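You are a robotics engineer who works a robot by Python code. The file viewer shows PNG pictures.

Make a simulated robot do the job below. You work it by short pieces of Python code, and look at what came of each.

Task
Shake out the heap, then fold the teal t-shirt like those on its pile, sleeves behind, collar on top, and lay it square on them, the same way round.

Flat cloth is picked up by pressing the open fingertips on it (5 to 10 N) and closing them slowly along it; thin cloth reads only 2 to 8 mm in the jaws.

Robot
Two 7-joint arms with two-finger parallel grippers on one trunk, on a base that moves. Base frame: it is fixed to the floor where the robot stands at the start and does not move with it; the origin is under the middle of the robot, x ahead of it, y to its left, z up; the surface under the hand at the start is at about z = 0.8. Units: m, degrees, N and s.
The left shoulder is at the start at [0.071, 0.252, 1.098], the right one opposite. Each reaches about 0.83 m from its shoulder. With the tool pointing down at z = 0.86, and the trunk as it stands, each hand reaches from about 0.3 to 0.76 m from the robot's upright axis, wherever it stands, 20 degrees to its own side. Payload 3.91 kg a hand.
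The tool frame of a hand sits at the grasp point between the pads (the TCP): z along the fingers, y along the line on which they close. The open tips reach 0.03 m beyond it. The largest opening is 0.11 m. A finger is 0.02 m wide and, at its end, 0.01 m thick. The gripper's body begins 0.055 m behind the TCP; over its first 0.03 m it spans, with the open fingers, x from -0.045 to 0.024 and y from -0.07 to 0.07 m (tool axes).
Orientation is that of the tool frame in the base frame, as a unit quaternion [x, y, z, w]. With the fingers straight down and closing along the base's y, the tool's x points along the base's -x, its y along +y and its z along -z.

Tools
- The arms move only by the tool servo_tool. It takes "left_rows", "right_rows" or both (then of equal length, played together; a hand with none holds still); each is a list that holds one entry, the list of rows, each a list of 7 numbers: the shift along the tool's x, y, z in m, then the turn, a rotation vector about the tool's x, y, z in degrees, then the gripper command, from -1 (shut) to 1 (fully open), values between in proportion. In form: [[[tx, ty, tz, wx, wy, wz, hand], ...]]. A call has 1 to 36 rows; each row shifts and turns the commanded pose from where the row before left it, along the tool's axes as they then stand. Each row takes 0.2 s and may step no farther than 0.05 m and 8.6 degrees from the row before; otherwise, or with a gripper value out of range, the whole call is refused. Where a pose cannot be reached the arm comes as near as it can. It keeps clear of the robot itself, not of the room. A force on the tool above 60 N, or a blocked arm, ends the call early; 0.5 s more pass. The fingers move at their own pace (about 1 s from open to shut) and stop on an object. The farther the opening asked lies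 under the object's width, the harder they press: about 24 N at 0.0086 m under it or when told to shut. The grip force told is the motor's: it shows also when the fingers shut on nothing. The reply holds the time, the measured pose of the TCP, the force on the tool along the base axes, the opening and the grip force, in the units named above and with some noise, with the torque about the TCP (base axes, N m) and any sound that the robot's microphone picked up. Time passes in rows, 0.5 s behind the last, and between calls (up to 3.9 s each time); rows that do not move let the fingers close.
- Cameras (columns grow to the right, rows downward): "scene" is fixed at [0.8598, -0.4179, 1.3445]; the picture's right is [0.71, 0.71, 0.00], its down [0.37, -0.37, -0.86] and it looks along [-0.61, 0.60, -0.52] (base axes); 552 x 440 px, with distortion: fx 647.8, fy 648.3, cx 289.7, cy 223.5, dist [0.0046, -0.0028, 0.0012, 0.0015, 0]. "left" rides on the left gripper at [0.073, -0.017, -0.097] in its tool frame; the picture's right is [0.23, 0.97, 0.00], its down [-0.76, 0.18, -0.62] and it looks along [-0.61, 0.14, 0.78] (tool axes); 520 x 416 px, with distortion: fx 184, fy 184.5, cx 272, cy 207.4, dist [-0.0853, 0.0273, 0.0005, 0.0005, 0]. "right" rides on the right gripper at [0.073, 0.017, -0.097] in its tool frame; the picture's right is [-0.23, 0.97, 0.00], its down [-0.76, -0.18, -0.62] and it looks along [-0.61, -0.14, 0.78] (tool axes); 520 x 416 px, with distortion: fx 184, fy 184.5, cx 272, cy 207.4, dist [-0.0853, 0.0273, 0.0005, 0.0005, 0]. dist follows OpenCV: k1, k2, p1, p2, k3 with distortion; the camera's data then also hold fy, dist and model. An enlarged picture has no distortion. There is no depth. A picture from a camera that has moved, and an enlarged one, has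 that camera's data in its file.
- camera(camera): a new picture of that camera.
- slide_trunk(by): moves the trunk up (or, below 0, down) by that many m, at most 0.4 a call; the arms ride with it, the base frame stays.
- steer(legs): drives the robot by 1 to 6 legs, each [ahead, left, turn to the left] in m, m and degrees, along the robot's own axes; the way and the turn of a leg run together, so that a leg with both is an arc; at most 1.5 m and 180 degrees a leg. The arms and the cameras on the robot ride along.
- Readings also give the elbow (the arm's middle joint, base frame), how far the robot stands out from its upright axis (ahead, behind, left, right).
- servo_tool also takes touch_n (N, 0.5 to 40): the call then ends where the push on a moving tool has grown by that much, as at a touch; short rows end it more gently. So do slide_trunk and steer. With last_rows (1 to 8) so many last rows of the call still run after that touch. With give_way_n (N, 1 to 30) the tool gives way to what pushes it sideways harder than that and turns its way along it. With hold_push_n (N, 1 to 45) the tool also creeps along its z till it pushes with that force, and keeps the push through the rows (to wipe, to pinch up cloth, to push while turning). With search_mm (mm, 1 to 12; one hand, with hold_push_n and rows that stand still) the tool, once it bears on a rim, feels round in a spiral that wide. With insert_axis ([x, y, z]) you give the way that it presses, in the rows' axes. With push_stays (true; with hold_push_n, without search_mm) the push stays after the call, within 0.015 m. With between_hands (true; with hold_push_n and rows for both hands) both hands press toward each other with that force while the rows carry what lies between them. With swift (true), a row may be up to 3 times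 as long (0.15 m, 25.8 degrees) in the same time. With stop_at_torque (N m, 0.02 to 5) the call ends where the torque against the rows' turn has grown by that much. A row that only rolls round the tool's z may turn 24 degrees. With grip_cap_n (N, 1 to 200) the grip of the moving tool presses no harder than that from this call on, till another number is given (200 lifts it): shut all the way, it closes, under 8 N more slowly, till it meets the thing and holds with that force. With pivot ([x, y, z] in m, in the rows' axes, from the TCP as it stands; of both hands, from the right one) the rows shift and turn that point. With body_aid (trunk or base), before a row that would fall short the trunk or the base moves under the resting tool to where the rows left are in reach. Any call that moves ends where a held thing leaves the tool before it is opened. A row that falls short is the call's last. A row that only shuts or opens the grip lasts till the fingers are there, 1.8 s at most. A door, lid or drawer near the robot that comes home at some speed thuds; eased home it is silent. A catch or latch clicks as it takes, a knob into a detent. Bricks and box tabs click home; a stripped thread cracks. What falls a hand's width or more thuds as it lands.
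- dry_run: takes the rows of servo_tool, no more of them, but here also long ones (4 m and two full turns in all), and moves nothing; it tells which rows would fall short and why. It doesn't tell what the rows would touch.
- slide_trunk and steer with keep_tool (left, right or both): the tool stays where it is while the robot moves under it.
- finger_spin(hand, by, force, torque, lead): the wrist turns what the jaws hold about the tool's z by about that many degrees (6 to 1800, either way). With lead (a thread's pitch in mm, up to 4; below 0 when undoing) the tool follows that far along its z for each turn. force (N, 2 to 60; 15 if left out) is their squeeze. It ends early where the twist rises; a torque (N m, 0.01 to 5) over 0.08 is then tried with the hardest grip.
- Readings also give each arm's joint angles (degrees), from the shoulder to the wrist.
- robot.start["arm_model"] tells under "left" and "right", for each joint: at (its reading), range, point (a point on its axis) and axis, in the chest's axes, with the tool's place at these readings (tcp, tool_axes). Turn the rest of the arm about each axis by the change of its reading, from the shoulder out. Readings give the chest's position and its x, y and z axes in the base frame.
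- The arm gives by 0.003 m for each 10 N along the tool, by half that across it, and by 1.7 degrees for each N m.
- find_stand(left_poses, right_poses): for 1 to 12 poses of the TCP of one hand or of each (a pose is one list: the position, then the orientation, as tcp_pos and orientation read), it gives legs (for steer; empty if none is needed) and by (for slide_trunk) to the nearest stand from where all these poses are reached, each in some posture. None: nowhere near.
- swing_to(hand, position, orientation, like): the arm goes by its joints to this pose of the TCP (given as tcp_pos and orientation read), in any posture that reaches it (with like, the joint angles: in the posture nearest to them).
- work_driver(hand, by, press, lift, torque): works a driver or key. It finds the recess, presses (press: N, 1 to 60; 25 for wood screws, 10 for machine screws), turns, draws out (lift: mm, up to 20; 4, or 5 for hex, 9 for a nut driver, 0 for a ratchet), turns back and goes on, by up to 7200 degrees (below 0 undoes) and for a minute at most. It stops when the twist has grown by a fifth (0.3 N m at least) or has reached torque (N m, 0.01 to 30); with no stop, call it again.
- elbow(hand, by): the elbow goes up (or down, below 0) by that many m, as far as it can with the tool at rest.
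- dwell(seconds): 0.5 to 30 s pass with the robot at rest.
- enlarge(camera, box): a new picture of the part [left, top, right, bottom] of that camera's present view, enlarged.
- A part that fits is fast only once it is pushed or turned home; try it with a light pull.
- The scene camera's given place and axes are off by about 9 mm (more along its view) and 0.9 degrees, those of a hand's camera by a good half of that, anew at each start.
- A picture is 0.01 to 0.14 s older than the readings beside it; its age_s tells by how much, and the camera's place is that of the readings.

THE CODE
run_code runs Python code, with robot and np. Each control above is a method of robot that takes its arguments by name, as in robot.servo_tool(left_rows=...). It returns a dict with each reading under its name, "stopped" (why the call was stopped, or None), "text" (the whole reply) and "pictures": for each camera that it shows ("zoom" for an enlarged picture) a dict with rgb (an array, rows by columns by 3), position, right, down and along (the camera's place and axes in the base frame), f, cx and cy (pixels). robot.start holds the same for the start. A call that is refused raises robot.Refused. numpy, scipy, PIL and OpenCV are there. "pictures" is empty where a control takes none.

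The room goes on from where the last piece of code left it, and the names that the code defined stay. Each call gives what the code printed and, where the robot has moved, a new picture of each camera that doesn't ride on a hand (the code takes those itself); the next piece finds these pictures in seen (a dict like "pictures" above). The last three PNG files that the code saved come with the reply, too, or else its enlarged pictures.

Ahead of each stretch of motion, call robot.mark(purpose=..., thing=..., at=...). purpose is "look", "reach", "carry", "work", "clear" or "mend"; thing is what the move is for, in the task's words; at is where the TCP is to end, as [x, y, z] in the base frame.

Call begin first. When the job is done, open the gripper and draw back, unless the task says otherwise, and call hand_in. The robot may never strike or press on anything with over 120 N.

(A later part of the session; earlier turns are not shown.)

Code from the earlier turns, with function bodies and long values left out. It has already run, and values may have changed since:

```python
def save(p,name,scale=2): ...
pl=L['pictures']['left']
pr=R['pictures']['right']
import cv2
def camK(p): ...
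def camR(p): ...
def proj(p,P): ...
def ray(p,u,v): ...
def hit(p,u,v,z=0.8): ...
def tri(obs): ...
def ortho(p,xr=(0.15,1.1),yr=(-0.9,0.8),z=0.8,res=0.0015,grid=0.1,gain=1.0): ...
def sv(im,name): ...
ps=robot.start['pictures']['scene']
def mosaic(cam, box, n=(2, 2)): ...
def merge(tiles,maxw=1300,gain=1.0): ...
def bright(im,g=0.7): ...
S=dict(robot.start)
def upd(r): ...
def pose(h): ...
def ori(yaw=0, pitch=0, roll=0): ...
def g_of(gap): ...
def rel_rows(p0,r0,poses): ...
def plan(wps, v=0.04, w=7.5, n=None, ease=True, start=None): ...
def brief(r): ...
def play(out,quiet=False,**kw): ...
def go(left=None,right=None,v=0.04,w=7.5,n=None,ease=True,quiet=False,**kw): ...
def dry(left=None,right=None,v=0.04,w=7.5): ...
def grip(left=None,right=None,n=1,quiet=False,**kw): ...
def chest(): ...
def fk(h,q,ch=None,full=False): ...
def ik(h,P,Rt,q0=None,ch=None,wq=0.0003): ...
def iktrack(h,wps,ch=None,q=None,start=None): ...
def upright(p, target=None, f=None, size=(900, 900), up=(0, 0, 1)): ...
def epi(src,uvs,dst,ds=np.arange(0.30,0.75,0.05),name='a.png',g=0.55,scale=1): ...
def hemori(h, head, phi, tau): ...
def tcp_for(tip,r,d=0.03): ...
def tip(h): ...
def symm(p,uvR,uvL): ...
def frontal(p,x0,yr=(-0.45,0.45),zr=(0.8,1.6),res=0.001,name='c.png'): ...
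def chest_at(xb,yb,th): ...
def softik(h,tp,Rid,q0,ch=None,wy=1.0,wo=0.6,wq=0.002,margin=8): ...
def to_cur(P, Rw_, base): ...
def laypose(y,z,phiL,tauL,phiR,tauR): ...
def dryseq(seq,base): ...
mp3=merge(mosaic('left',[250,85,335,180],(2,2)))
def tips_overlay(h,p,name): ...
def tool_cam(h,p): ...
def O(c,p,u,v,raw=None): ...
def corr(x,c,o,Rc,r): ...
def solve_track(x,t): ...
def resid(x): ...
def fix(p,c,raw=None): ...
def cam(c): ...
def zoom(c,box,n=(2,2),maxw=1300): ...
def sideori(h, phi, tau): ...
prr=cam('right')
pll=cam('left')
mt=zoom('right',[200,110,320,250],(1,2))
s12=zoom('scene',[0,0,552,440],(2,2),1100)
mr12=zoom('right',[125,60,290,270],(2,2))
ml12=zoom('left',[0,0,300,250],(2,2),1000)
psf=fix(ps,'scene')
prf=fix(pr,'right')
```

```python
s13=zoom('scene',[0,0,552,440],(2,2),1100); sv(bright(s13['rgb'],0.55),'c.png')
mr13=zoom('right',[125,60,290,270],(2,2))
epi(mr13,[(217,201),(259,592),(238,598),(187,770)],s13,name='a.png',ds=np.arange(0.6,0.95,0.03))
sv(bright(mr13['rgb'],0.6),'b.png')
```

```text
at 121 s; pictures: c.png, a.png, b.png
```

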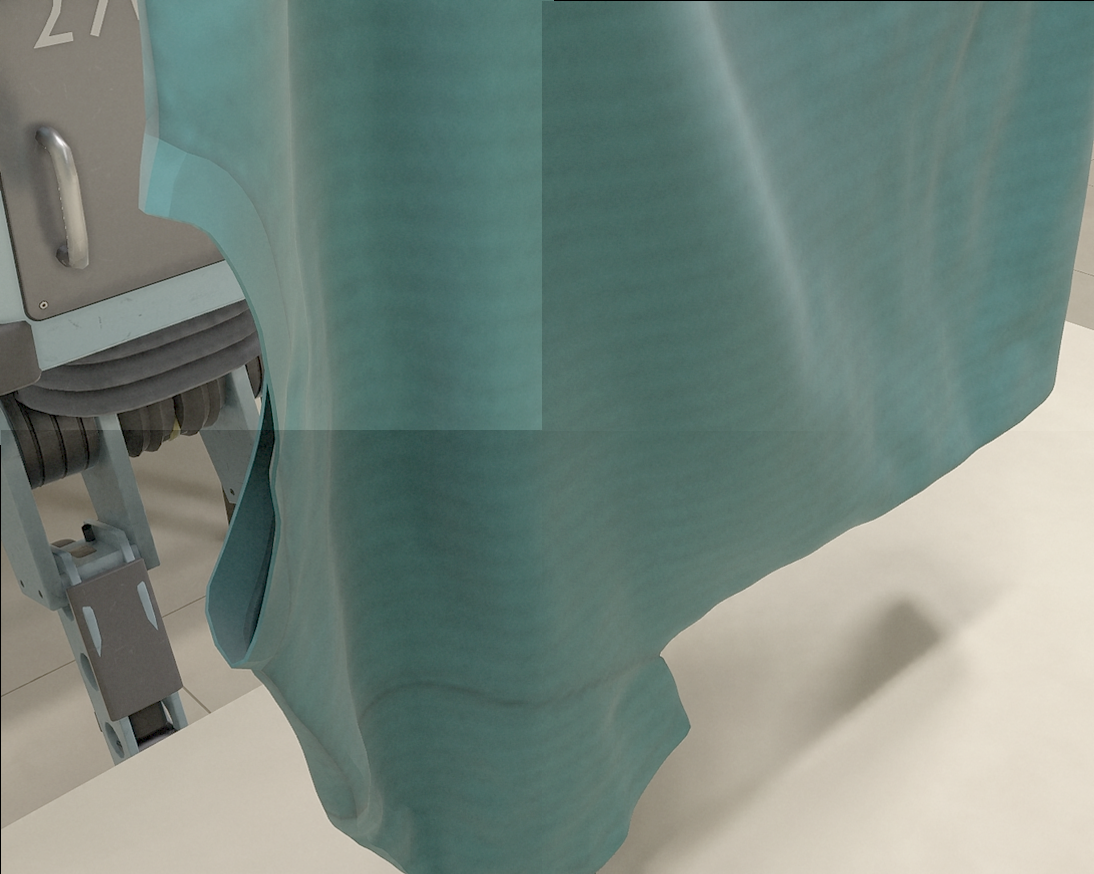

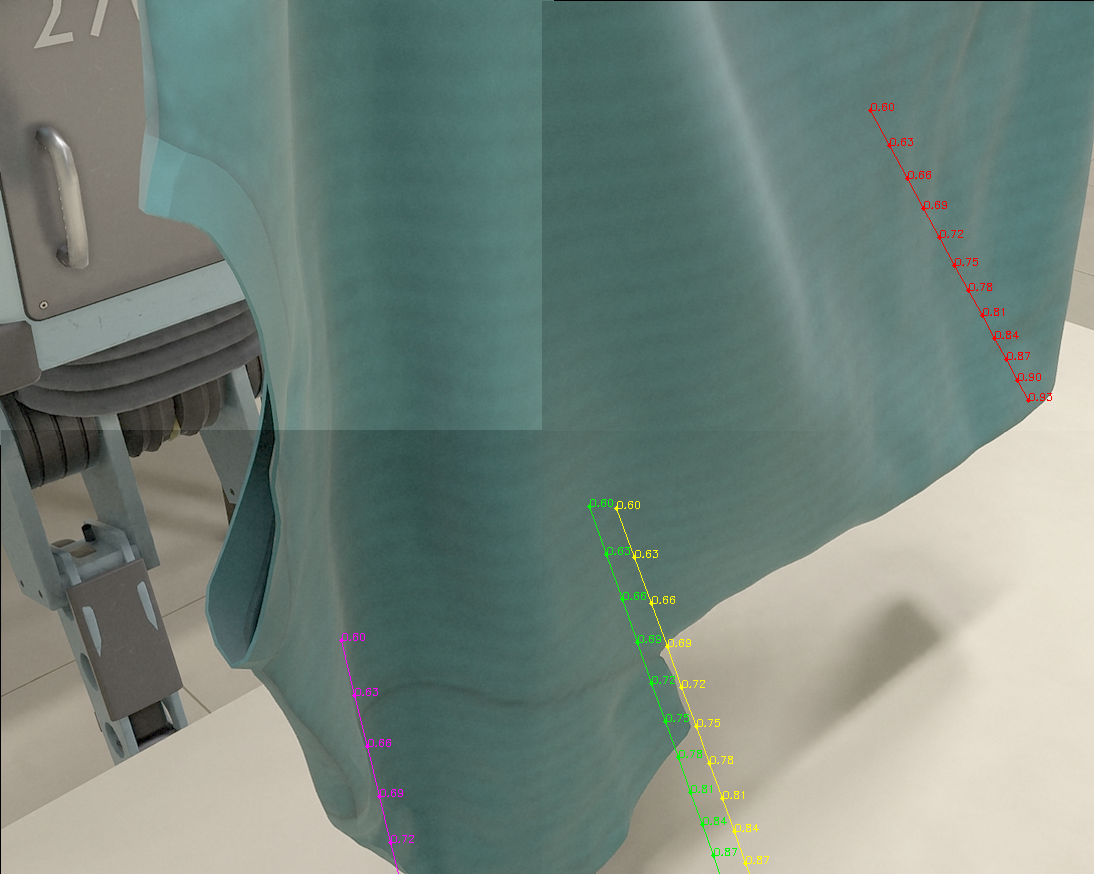

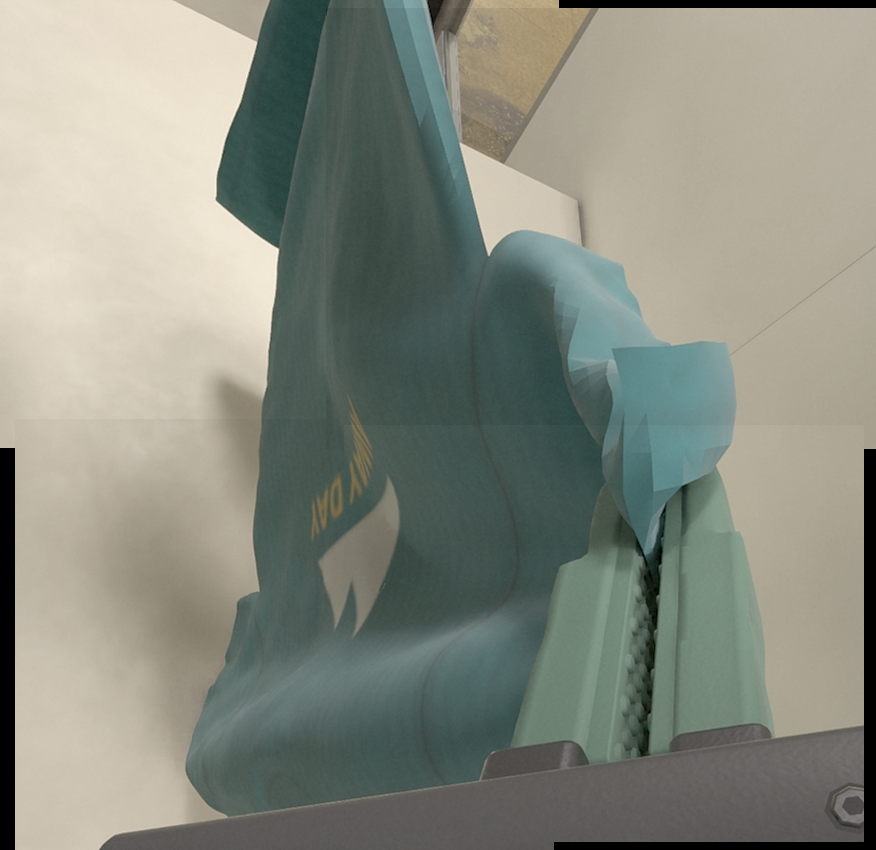

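```python
BASE1=(0.12,0.11,0.0)
YL,YR=0.385,-0.096
def sidepose(x,z,phi,tl=38,tr=50,dz=0.093,dx=0.0):
    oL=sideori('left',phi,tl); oR=sideori('right',phi,tr)
    return (tcp_for([x,YL,z],oL),oL),(tcp_for([x+dx,YR,z+dz],oR),oR)
seq=[sidepose(0.865,1.42,82,26,34),sidepose(0.845,1.365,80,28,36),sidepose(0.60,1.14,45,36,46),sidepose(0.36,0.915,12),sidepose(0.42,0.83,-15,dz=0.01,dx=0.08)]
r,Lw,Rw=dryseq(seq,BASE1)
iktrack('left',Lw); iktrack('right',Rw)
```

```text
16 rows: right hand would fall short: row 11 (row 11: joint 4 at its end (1 is at the shoulder); short by 0.01 m and 1.0 degrees; another posture of the arm reaches the last pose; with body_aid the robot looks for a place from which the rows are in reach)
0 [0.56 0.31 1.42] [ 99.  53. -47.  82.  98. -71. -80.] 0.0 0.0
4 [0.7  0.29 1.42] [101.  35. -50.  56.  87. -52. -98.] 0.0 0.0
8 [0.7  0.29 1.37] [ 92.  40. -51.  68.  82. -40. -95.] 0.0 0.0
12 [0.63 0.29 1.29] [ 83.  53. -52.  88.  83. -45. -82.] 0.0 0.0
16 [0.54 0.29 1.22] [ 74.  67. -53. 107.  89. -46. -72.] 0.0 0.0
20 [0.44 0.29 1.14] [ 65.  80. -56. 120.  97. -42. -70.] 0.0 0.0
24 [0.34 0.29 1.06] [ 56.  93. -65. 134.  99. -33. -70.] 0.0 0.0
28 [0.25 0.29 0.98] [ 47.  97. -75. 137.  98. -27. -74.] 0.0 0.0
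32 [0.25 0.29 0.9 ] [ 45.  85. -78. 124. 103. -38. -73.] 0.0 0.0
36 [0.31 0.29 0.85] [ 50.  67. -77. 100. 112. -58. -73.] 0.0 0.0
0 [ 0.56 -0.21  1.51] [110.  33. -44.  65. -81.  79. -76.] 0.0 0.0
4 [ 0.7  -0.22  1.52] [ 118.   16.  -45.   22.  -88.   62. -113.] 0.0 0.0
8 [ 0.7  -0.22  1.46] [ 103.   28.  -48.   55.  -93.   49. -102.] 0.0 0.0
12 [ 0.63 -0.23  1.37] [ 92.  43. -49.  81. -91.  54. -83.] 0.0 0.0
16 [ 0.53 -0.23  1.3 ] [ 82.  57. -48. 104. -85.  55. -69.] 0.0 0.0
20 [ 0.44 -0.23  1.22] [ 72.  71. -49. 121. -77.  51. -63.] 0.0 0.0
24 [ 0.32 -0.23  1.14] [ 61.  88. -54. 139. -70.  39. -63.] 0.0 0.0
28 [ 0.24 -0.23  1.06] [ 43.  95. -59. 142. -61.  32. -78.] 0.008 2.2
32 [ 0.25 -0.23  0.97] [ 37.  83. -63. 132. -69.  37. -71.] 0.0 0.0
36 [ 0.35 -0.23  0.88] [ 44.  60. -65.  99. -64.  57. -73.] 0.0 0.0
38 [ 0.39 -0.23  0.86] [ 47.  52. -65.  84. -62.  64. -75.] 0.0 0.0
at 121 s; pictures: scene
```

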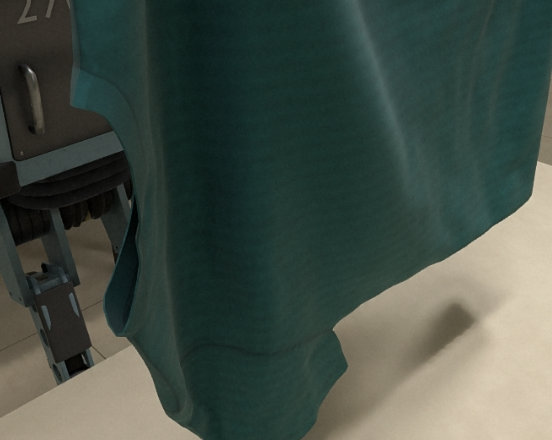

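```python
BASE1=(0.12,0.13,0.0)
seq=[sidepose(0.865,1.43,84,26,30),sidepose(0.845,1.365,80,28,34),sidepose(0.60,1.14,42,36,46),sidepose(0.47,1.02,18),sidepose(0.37,0.92,2),sidepose(0.42,0.83,-15,dz=0.01,dx=0.08)]
r,Lw,Rw=dryseq(seq,BASE1)
if 'every row' in r['text']:
    robot.mark(purpose='carry',thing='teal t-shirt: to lay it face down on the table',at=list(seq[0][1][0]))
    go(left=Lw[:1],right=Rw[:1],v=0.02,w=5,quiet=True)
    r=upd(robot.steer(legs=[[0.12,0.13,0.0]])); brief(r); print(S['robot x, y, heading'],S['chest position'])
```

```text
16 rows: every row is in reach
t 126.8 stopped: None
  left [0.839  0.3984 1.4339] z [ 0.89 -0.44 -0.1 ] y [ 0.11 -0.    0.99] F [1.4, -0.1, 0.1] gap 0.0029 gf 24.2 q [99.2, 32.6, -49.9, 58.7, 77.9, -41.0, -96.2]
  right [ 0.839  -0.1102  1.526 ] z [ 0.86  0.5  -0.09] y [0.11 0.   0.99] F [-0.2, -2.4, 0.7] gap 0.0034 gf 3.4 q [112.5, 21.0, -46.1, 37.4, -96.7, 48.9, -108.4]
[0.1201, 0.1323, 0.1] [0.1051, 0.1292, 1.2606]
at 127 s; pictures: scene
```

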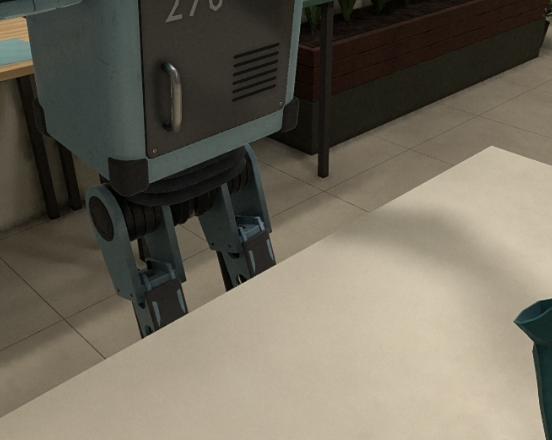

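```python
def both(name='a.png',g=0.6,s=1.5):
    global prr,pll
    prr=cam('right'); pll=cam('left')
    sv(np.hstack([cv2.resize(bright(p['rgb'],g),None,fx=s,fy=s,interpolation=cv2.INTER_CUBIC) for p in(pll,prr)]),name)
both(); print(S['t'],S['right_gripper_force'])
```

```text
126.8 3.4
at 131 s; pictures: a.png
```

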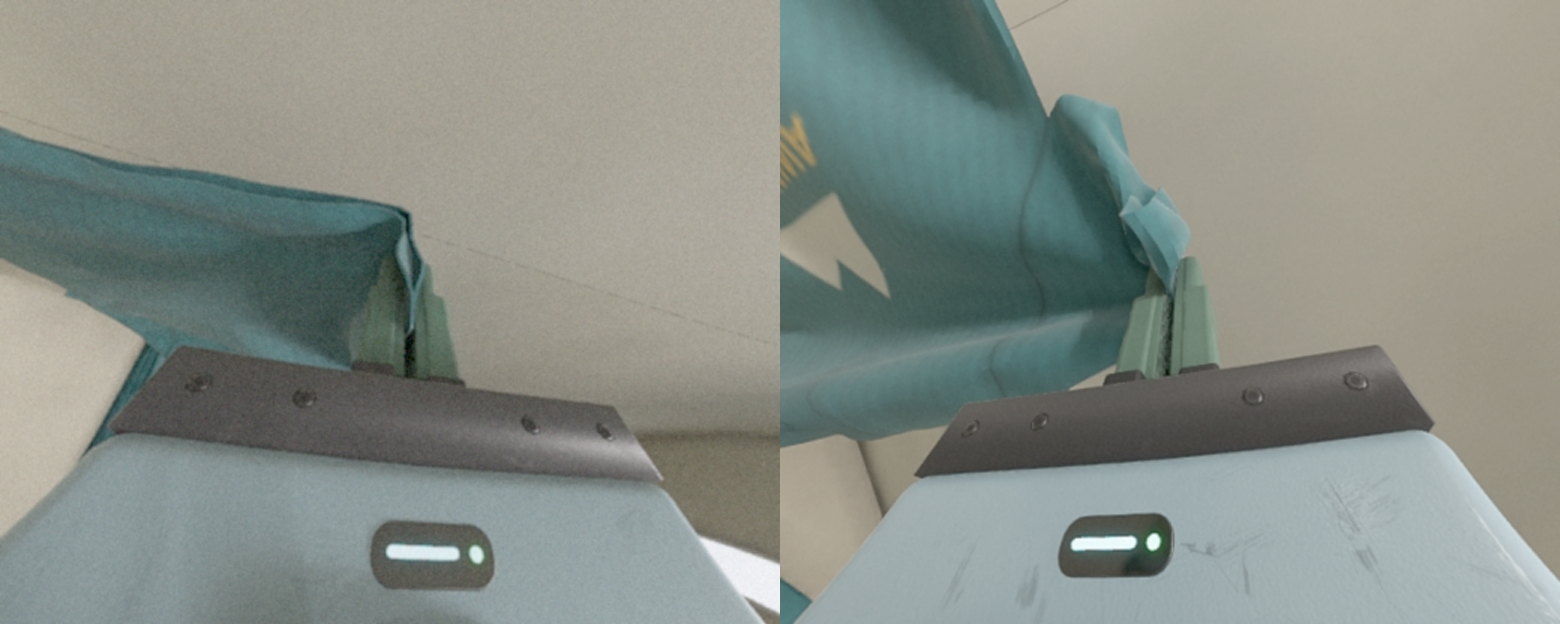

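```python
seq=[sidepose(0.838,1.368,80,28,34),sidepose(0.77,1.305,70,30,38),sidepose(0.595,1.14,42,36,46),sidepose(0.47,1.02,18),sidepose(0.385,0.935,3)]
Lw=[(*l,-1) for l,r in seq]; Rw=[(*r,-1) for l,r in seq]
r=dry(left=Lw,right=Rw)
if 'every row' in r['text']:
    robot.mark(purpose='work',thing='teal t-shirt: lay it flat, face down',at=list(Rw[-1][0]))
    go(left=Lw,right=Rw,v=0.032,w=6)
    both(); print(S['left_elbow'],S['right_elbow'])
```

```text
19 rows: every row is in reach
t 137.0 stopped: None
  left [0.383  0.4036 0.9588] z [ 0.04 -0.62 -0.79] y [ 1.   -0.    0.05] F [0.2, 0.4, 0.2] gap 0.0029 gf 24.1 q [42.4, 86.2, -64.9, 130.4, 101.4, -43.6, -63.4]
  right [ 0.3842 -0.1188  1.0474] z [ 0.04  0.77 -0.64] y [ 1.   -0.01  0.06] F [0.5, 0.3, -0.5] gap 0.0032 gf 3.2 q [42.9, 91.3, -55.1, 134.9, -56.7, 43.9, -71.0]
   ["left joints allow a turn about the tool's z of: [110.0, -230.0]", "right joints allow a turn about the tool's z of: [240.0, -100.0]"]
[0.163, 0.712, 1.225] [0.1501, -0.456, 1.2541]
at 138 s; pictures: scene, a.png
```

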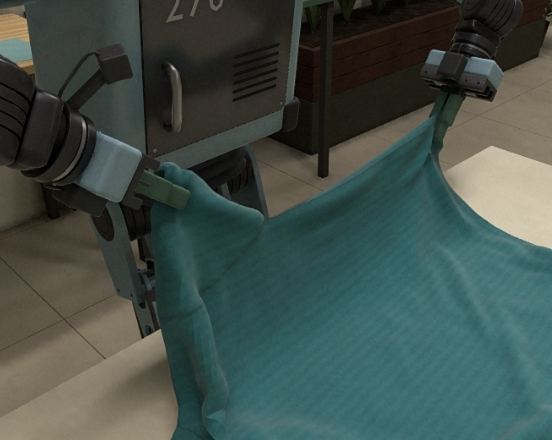

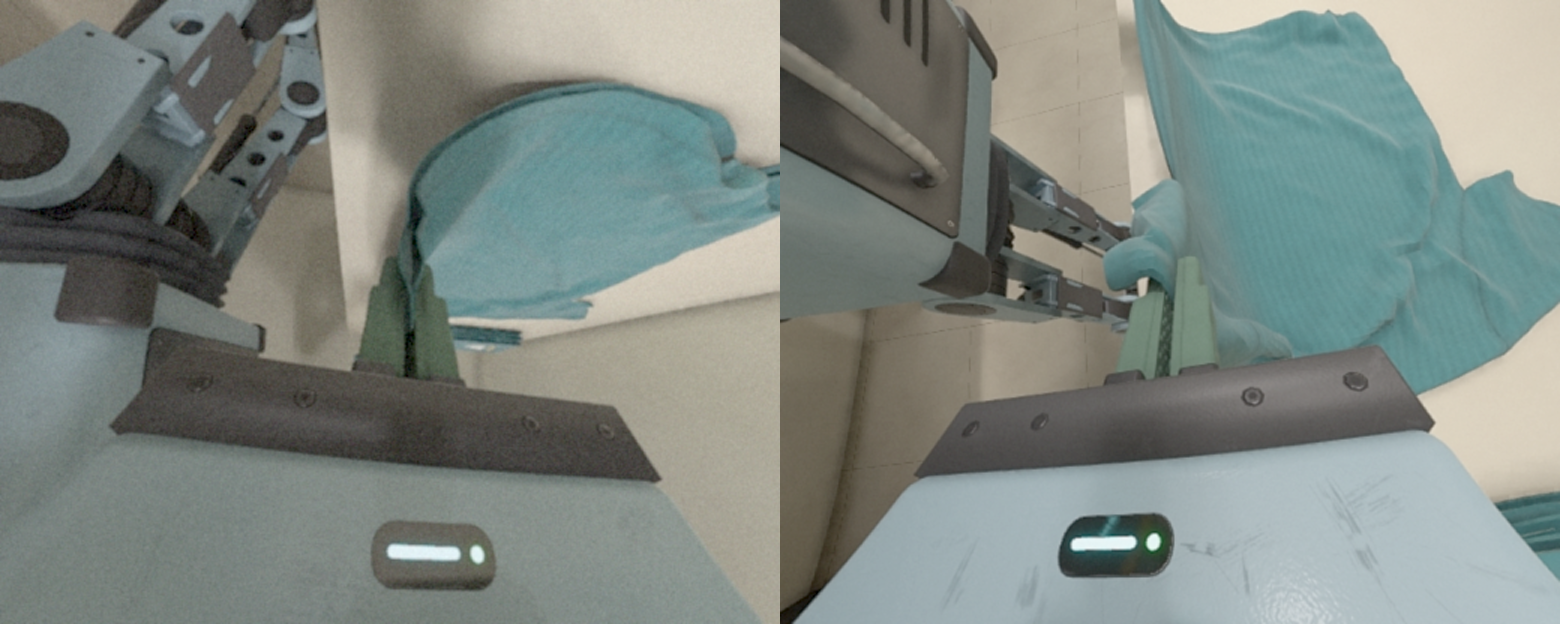

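```python
ZT=0.797
R14=zoom('right',[230,0,520,290],(3,3),2000); S14=zoom('scene',[120,90,552,440],(2,2),1200); L14=zoom('left',[250,40,520,250],(3,2),2000)
def ov(p,name,z=0.802,xr=(0.25,0.95),yr=(-0.4,0.55),res=0.0009,g=0.7,grid=0.05):
    q=dict(p); q['rgb']=bright(p['rgb'],g); im=ortho(q,xr,yr,z,res,grid); sv(im,name); return im
ov(R14,'a.png'); ov(S14,'b.png'); sv(bright(S14['rgb'],0.6),'c.png')
```

```text
at 138 s; pictures: a.png, b.png, c.png
```

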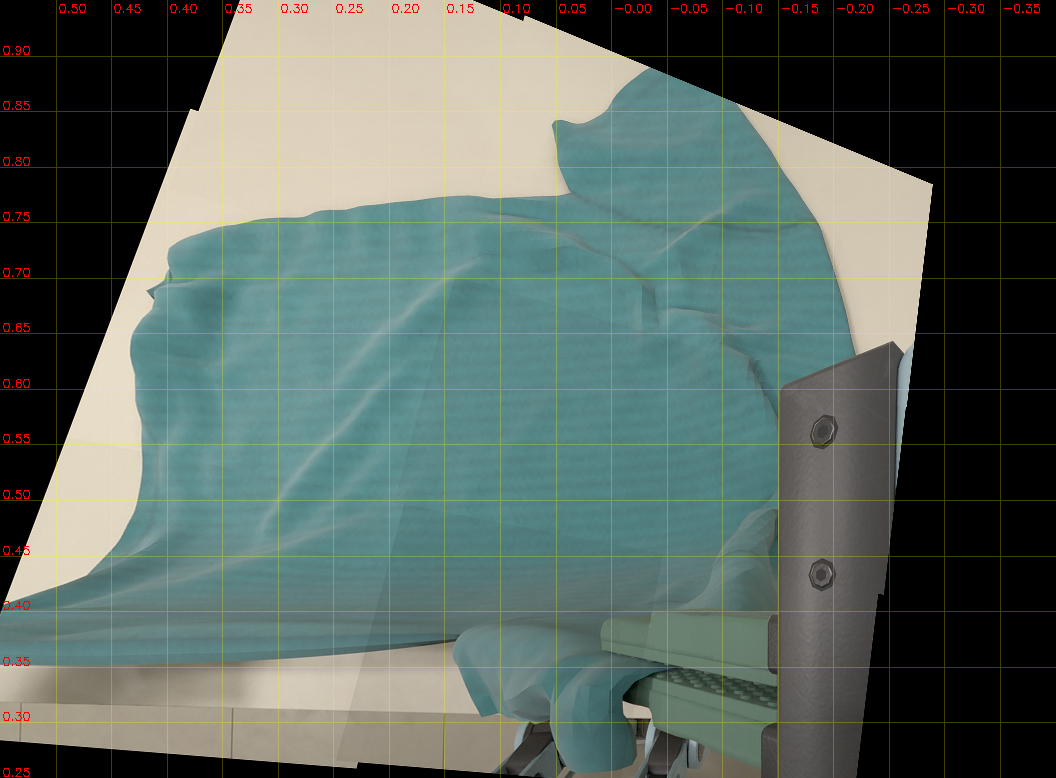

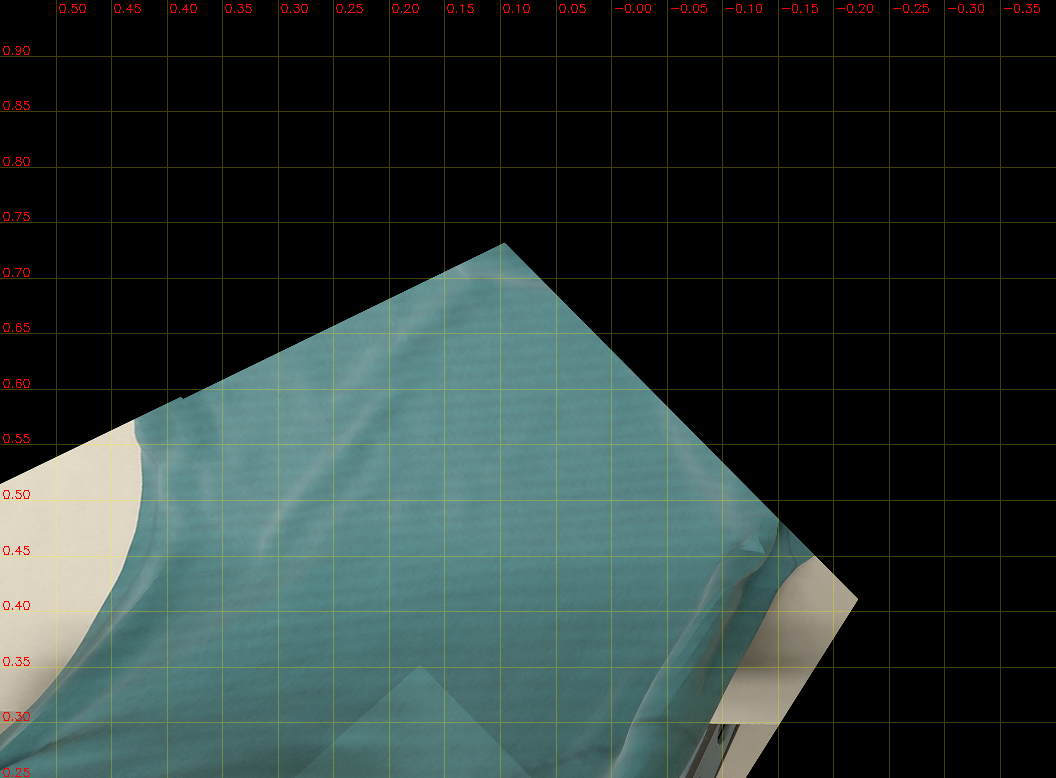

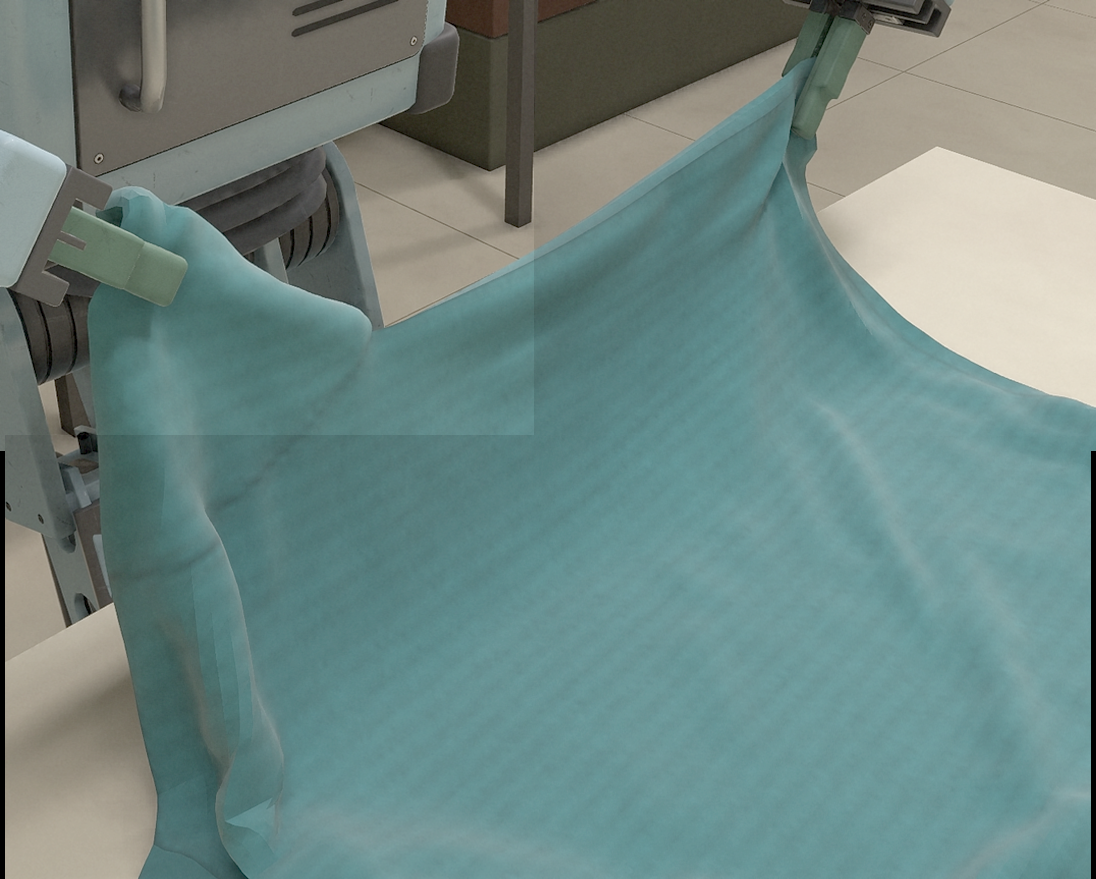

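```python
mp3c=fix(mp3,'left'); q=dict(mp3c); q['rgb']=bright(mp3c['rgb'],0.8); sv(ortho(q,(0.5,0.98),(-0.72,-0.24),0.85,0.0006,0.05),'c.png')
def spose(h,x,y,z,phi,tau):
    o=sideori(h,phi,tau); return (tcp_for([x,y,z],o),o,-1)
Lw=[spose('left',0.376,0.387,0.872,0,34),spose('left',0.408,0.388,0.848,-20,29),spose('left',0.438,0.388,0.822,-35,25)]
Rw=[spose('right',0.376,-0.097,0.978,0,48),spose('right',0.475,-0.097,0.915,-20,43),spose('right',0.548,-0.095,0.83,-30,38)]
r=dry(left=Lw,right=Rw)
if 'every row' in r['text']:
    robot.mark(purpose='work',thing='teal t-shirt: fold the near side and sleeve over the back',at=list(Rw[-1][0]))
    go(left=Lw,right=Rw,v=0.022,w=5)
    both()
```

```text
10 rows: every row is in reach
t 141.3 stopped: None
  left [0.454  0.4012 0.8453] z [-0.52 -0.42 -0.74] y [ 0.82  0.   -0.57] F [-0.2, 0.4, 0.2] gap 0.0029 gf 24.1 q [55.6, 50.5, -75.2, 84.1, 105.4, -84.9, -56.7]
  right [ 0.5598 -0.1124  0.8509] z [-0.4   0.61 -0.68] y [ 0.86 -0.   -0.5 ] F [0.3, 1.7, -1.1] gap 0.0034 gf 3.2 q [59.1, 36.5, -68.4, 57.5, -69.0, 87.1, -69.2]
   ["left joints allow a turn about the tool's z of: [110.0, -230.0]", "right joints allow a turn about the tool's z of: [250.0, -100.0]"]
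at 141 s; pictures: scene, c.png, a.png
```

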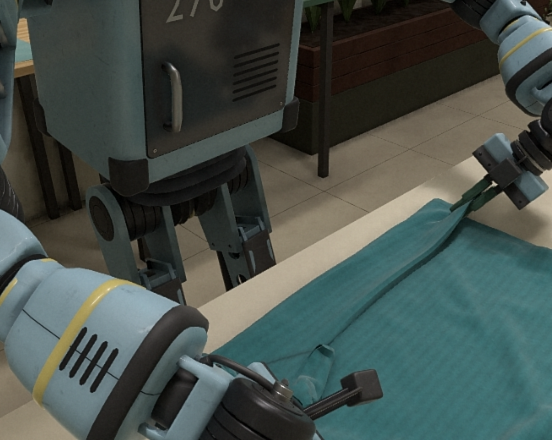

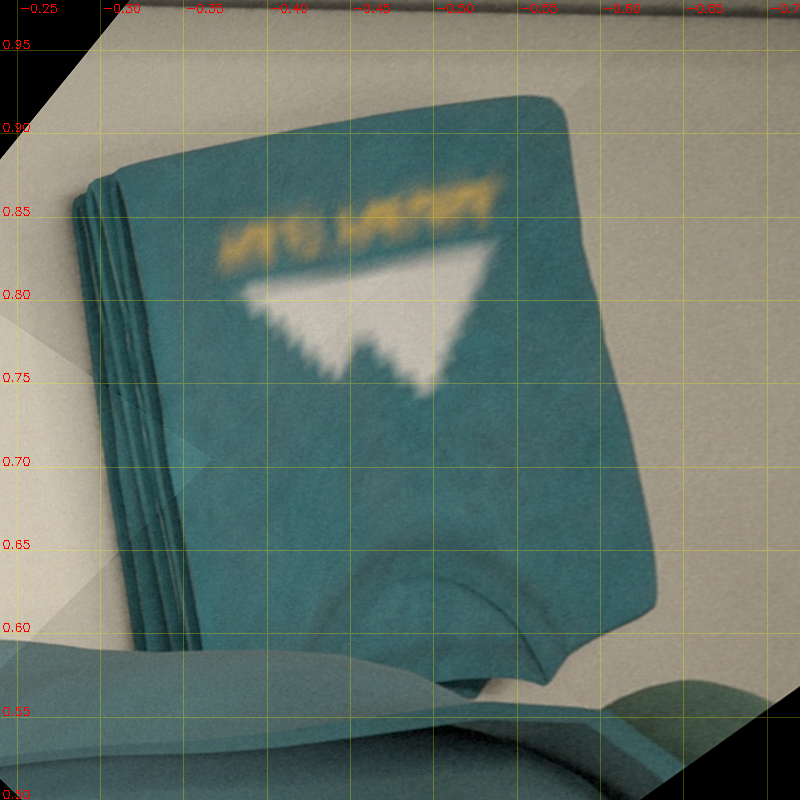

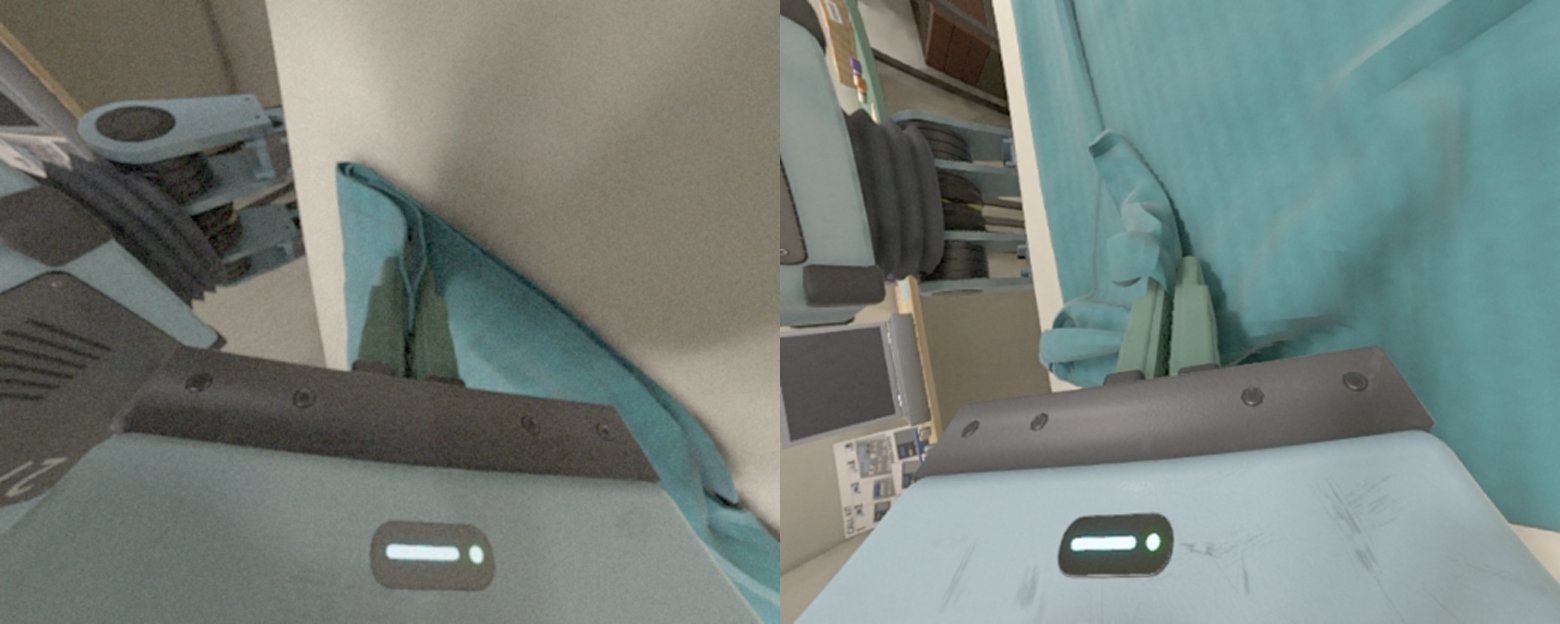

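```python
R15=zoom('right',[130,0,400,270],(2,2),1500); S15=zoom('scene',[180,170,552,440],(2,2),1200); L15=zoom('left',[200,90,500,350],(2,2),1500)
i1=ov(R15,'a.png',xr=(0.28,0.7)); i2=ov(S15,'b.png',xr=(0.28,0.7)); i3=ov(L15,'c.png',xr=(0.28,0.8))
sv(np.vstack([i1,i2]),'a.png'); sv(bright(R15['rgb'],0.7),'b.png')
```

```text
at 141 s; pictures: c.png, a.png, b.png
```

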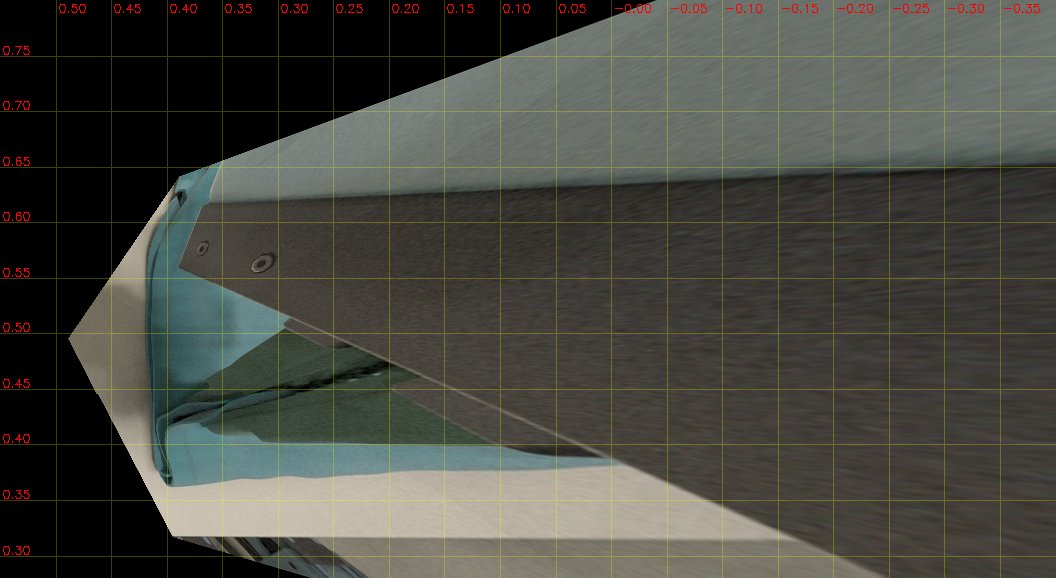

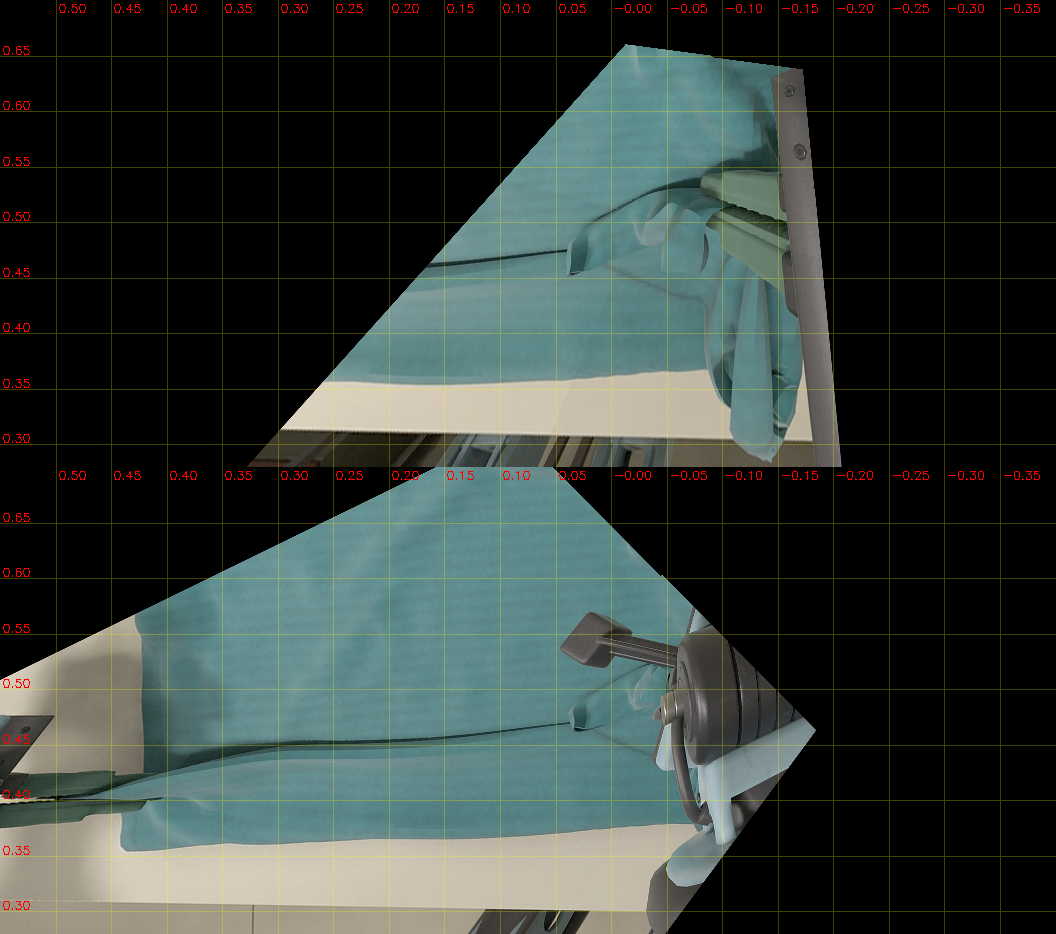

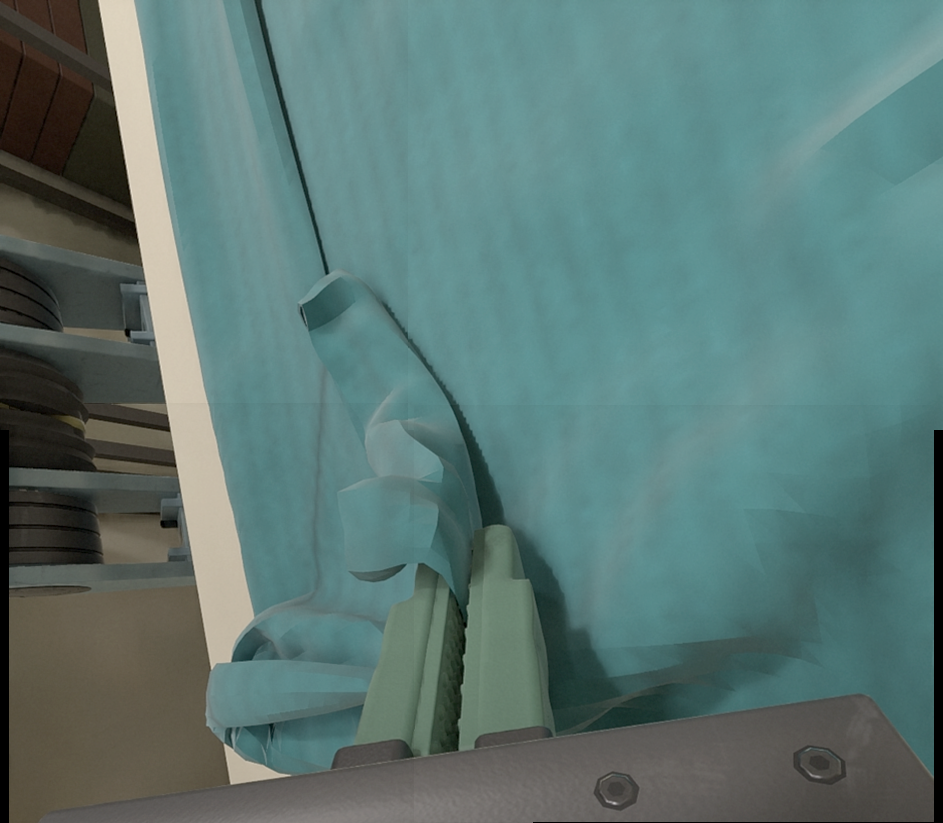

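```python
Lw=[spose('left',0.460,0.388,0.818,-38,25)]
Rw=[spose('right',0.575,-0.092,0.824,-30,38)]
r=dry(left=Lw,right=Rw)
if 'every row' in r['text']:
    robot.mark(purpose='work',thing='teal t-shirt: fold the near side and sleeve over the back',at=list(Rw[-1][0]))
    go(left=Lw,right=Rw,v=0.015,quiet=True)
    robot.mark(purpose='clear',thing='teal t-shirt',at=[0.5,-0.2,1.0])
    grip(left=g_of(0.022),right=g_of(0.022),quiet=True)
    pL,rL=pose('left'); pR,rR=pose('right')
    Lw=[(pL+[0.035,0.018,0.02],rL,g_of(0.025)),([0.53,0.42,0.93],ori(-60,10,-10),g_of(0.05)),([0.60,0.36,1.02],ori(-15,12,0),g_of(0.06))]
    Rw=[(pR+[0.025,-0.022,0.025],rR,g_of(0.025)),([0.56,-0.17,0.94],ori(70,15,160),g_of(0.05)),([0.50,-0.21,1.0],ori(45,8,135),g_of(0.06))]
    r=dry(left=Lw,right=Rw); iktrack('left',Lw); iktrack('right',Rw)
```

```text
3 rows: every row is in reach
15 rows: every row is in reach
0 [0.5  0.41 0.85] [ 60.  44. -75.  70. 107. -93. -62.] 0.0 0.0
4 [0.52 0.42 0.89] [ 63.  53. -73.  88.  97. -80. -38.] 0.0 0.0
8 [0.53 0.42 0.93] [ 65.  60. -73. 109.  73. -74.  -3.] 0.0 0.0
12 [0.58 0.38 1.  ] [ 72.  51. -70. 107.  69. -84.  30.] 0.0 0.0
14 [0.6  0.36 1.02] [ 75.  46. -69. 104.  68. -88.  39.] 0.0 0.0
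0 [ 0.6  -0.12  0.86] [ 65.  28. -69.  39. -70.  93. -77.] 0.0 0.0
4 [ 0.59 -0.15  0.91] [ 66.  48. -70.  78. -84.  78. -63.] 0.0 0.0
8 [ 0.53 -0.19  0.97] [  67.   65.  -71.  111. -101.   76.  -46.] 0.0 0.0
10 [ 0.5  -0.21  1.  ] [  69.   71.  -70.  119. -101.   80.  -44.] 0.0 0.0
at 148 s; pictures: scene
```

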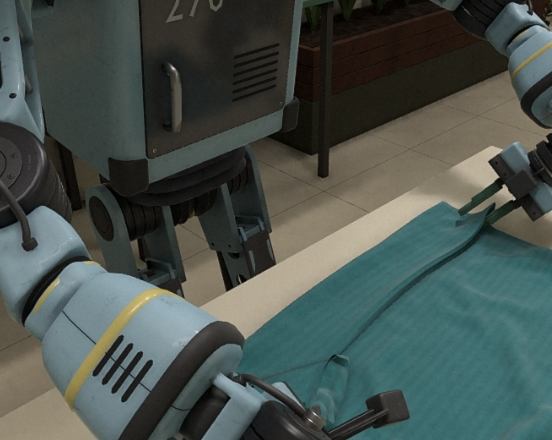

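```python
Lw=[(pL+[0.035,0.018,0.02],rL,g_of(0.025)),([0.53,0.41,0.94],ori(-55,12,0),g_of(0.04)),([0.58,0.34,1.03],ori(-10,10,0),g_of(0.06))]
Rw=[(pR+[0.02,-0.022,0.028],rR,g_of(0.025)),([0.53,-0.15,0.95],ori(-45,-8,0),g_of(0.04)),([0.44,-0.15,1.03],ori(-10,3,0),g_of(0.06))]
r=dry(left=Lw,right=Rw); iktrack('right',Rw)
if 'every row' in r['text']:
    go(left=Lw,right=Rw)
    both()
    R16=zoom('right',[60,0,460,250],(3,2),1800); L16=zoom('left',[60,0,460,250],(3,2),1800)
    ov(R16,'b.png',xr=(0.28,0.85),yr=(-0.4,0.2),res=0.0006); ov(L16,'c.png',xr=(0.4,1.0),yr=(-0.2,0.55),res=0.0007)
```

```text
18 rows: every row is in reach
0 [ 0.6  -0.12  0.86] [ 64.  29. -69.  41. -70.  92. -76.] 0.0 0.0
4 [ 0.59 -0.14  0.91] [ 69.  39. -71.  63. -79.  92. -81.] 0.0 0.0
8 [ 0.55 -0.15  0.93] [ 70.  50. -74.  91. -92.  87. -86.] 0.0 0.0
12 [ 0.5  -0.15  0.98] [  72.   59.  -75.  115. -101.   88.  -95.] 0.0 0.0
16 [ 0.44 -0.15  1.03] [  76.   66.  -74.  134. -102.   92. -104.] 0.0 0.0
t 152.1 stopped: None
  left [0.5809 0.3396 1.0272] z [ 0.17 -0.02 -0.98] y [0.17 0.99 0.01] F [0.2, 0.1, -0.1] gap 0.0589 gf 0.1 q [76.3, 44.0, -70.3, 107.5, 68.9, -92.5, 49.2]
  right [ 0.4413 -0.151   1.0299] z [ 0.05 -0.01 -1.  ] y [0.17 0.99 0.  ] F [-0.3, -0.1, -0.2] gap 0.0605 gf 0.0 q [75.7, 66.5, -73.5, 133.1, -101.4, 92.4, -105.1]
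   ["left joints allow a turn about the tool's z of: [220.0, -130.0]", "right joints allow a turn about the tool's z of: [280.0, -60.0]"]
at 152 s; pictures: scene, a.png, b.png, c.png
```

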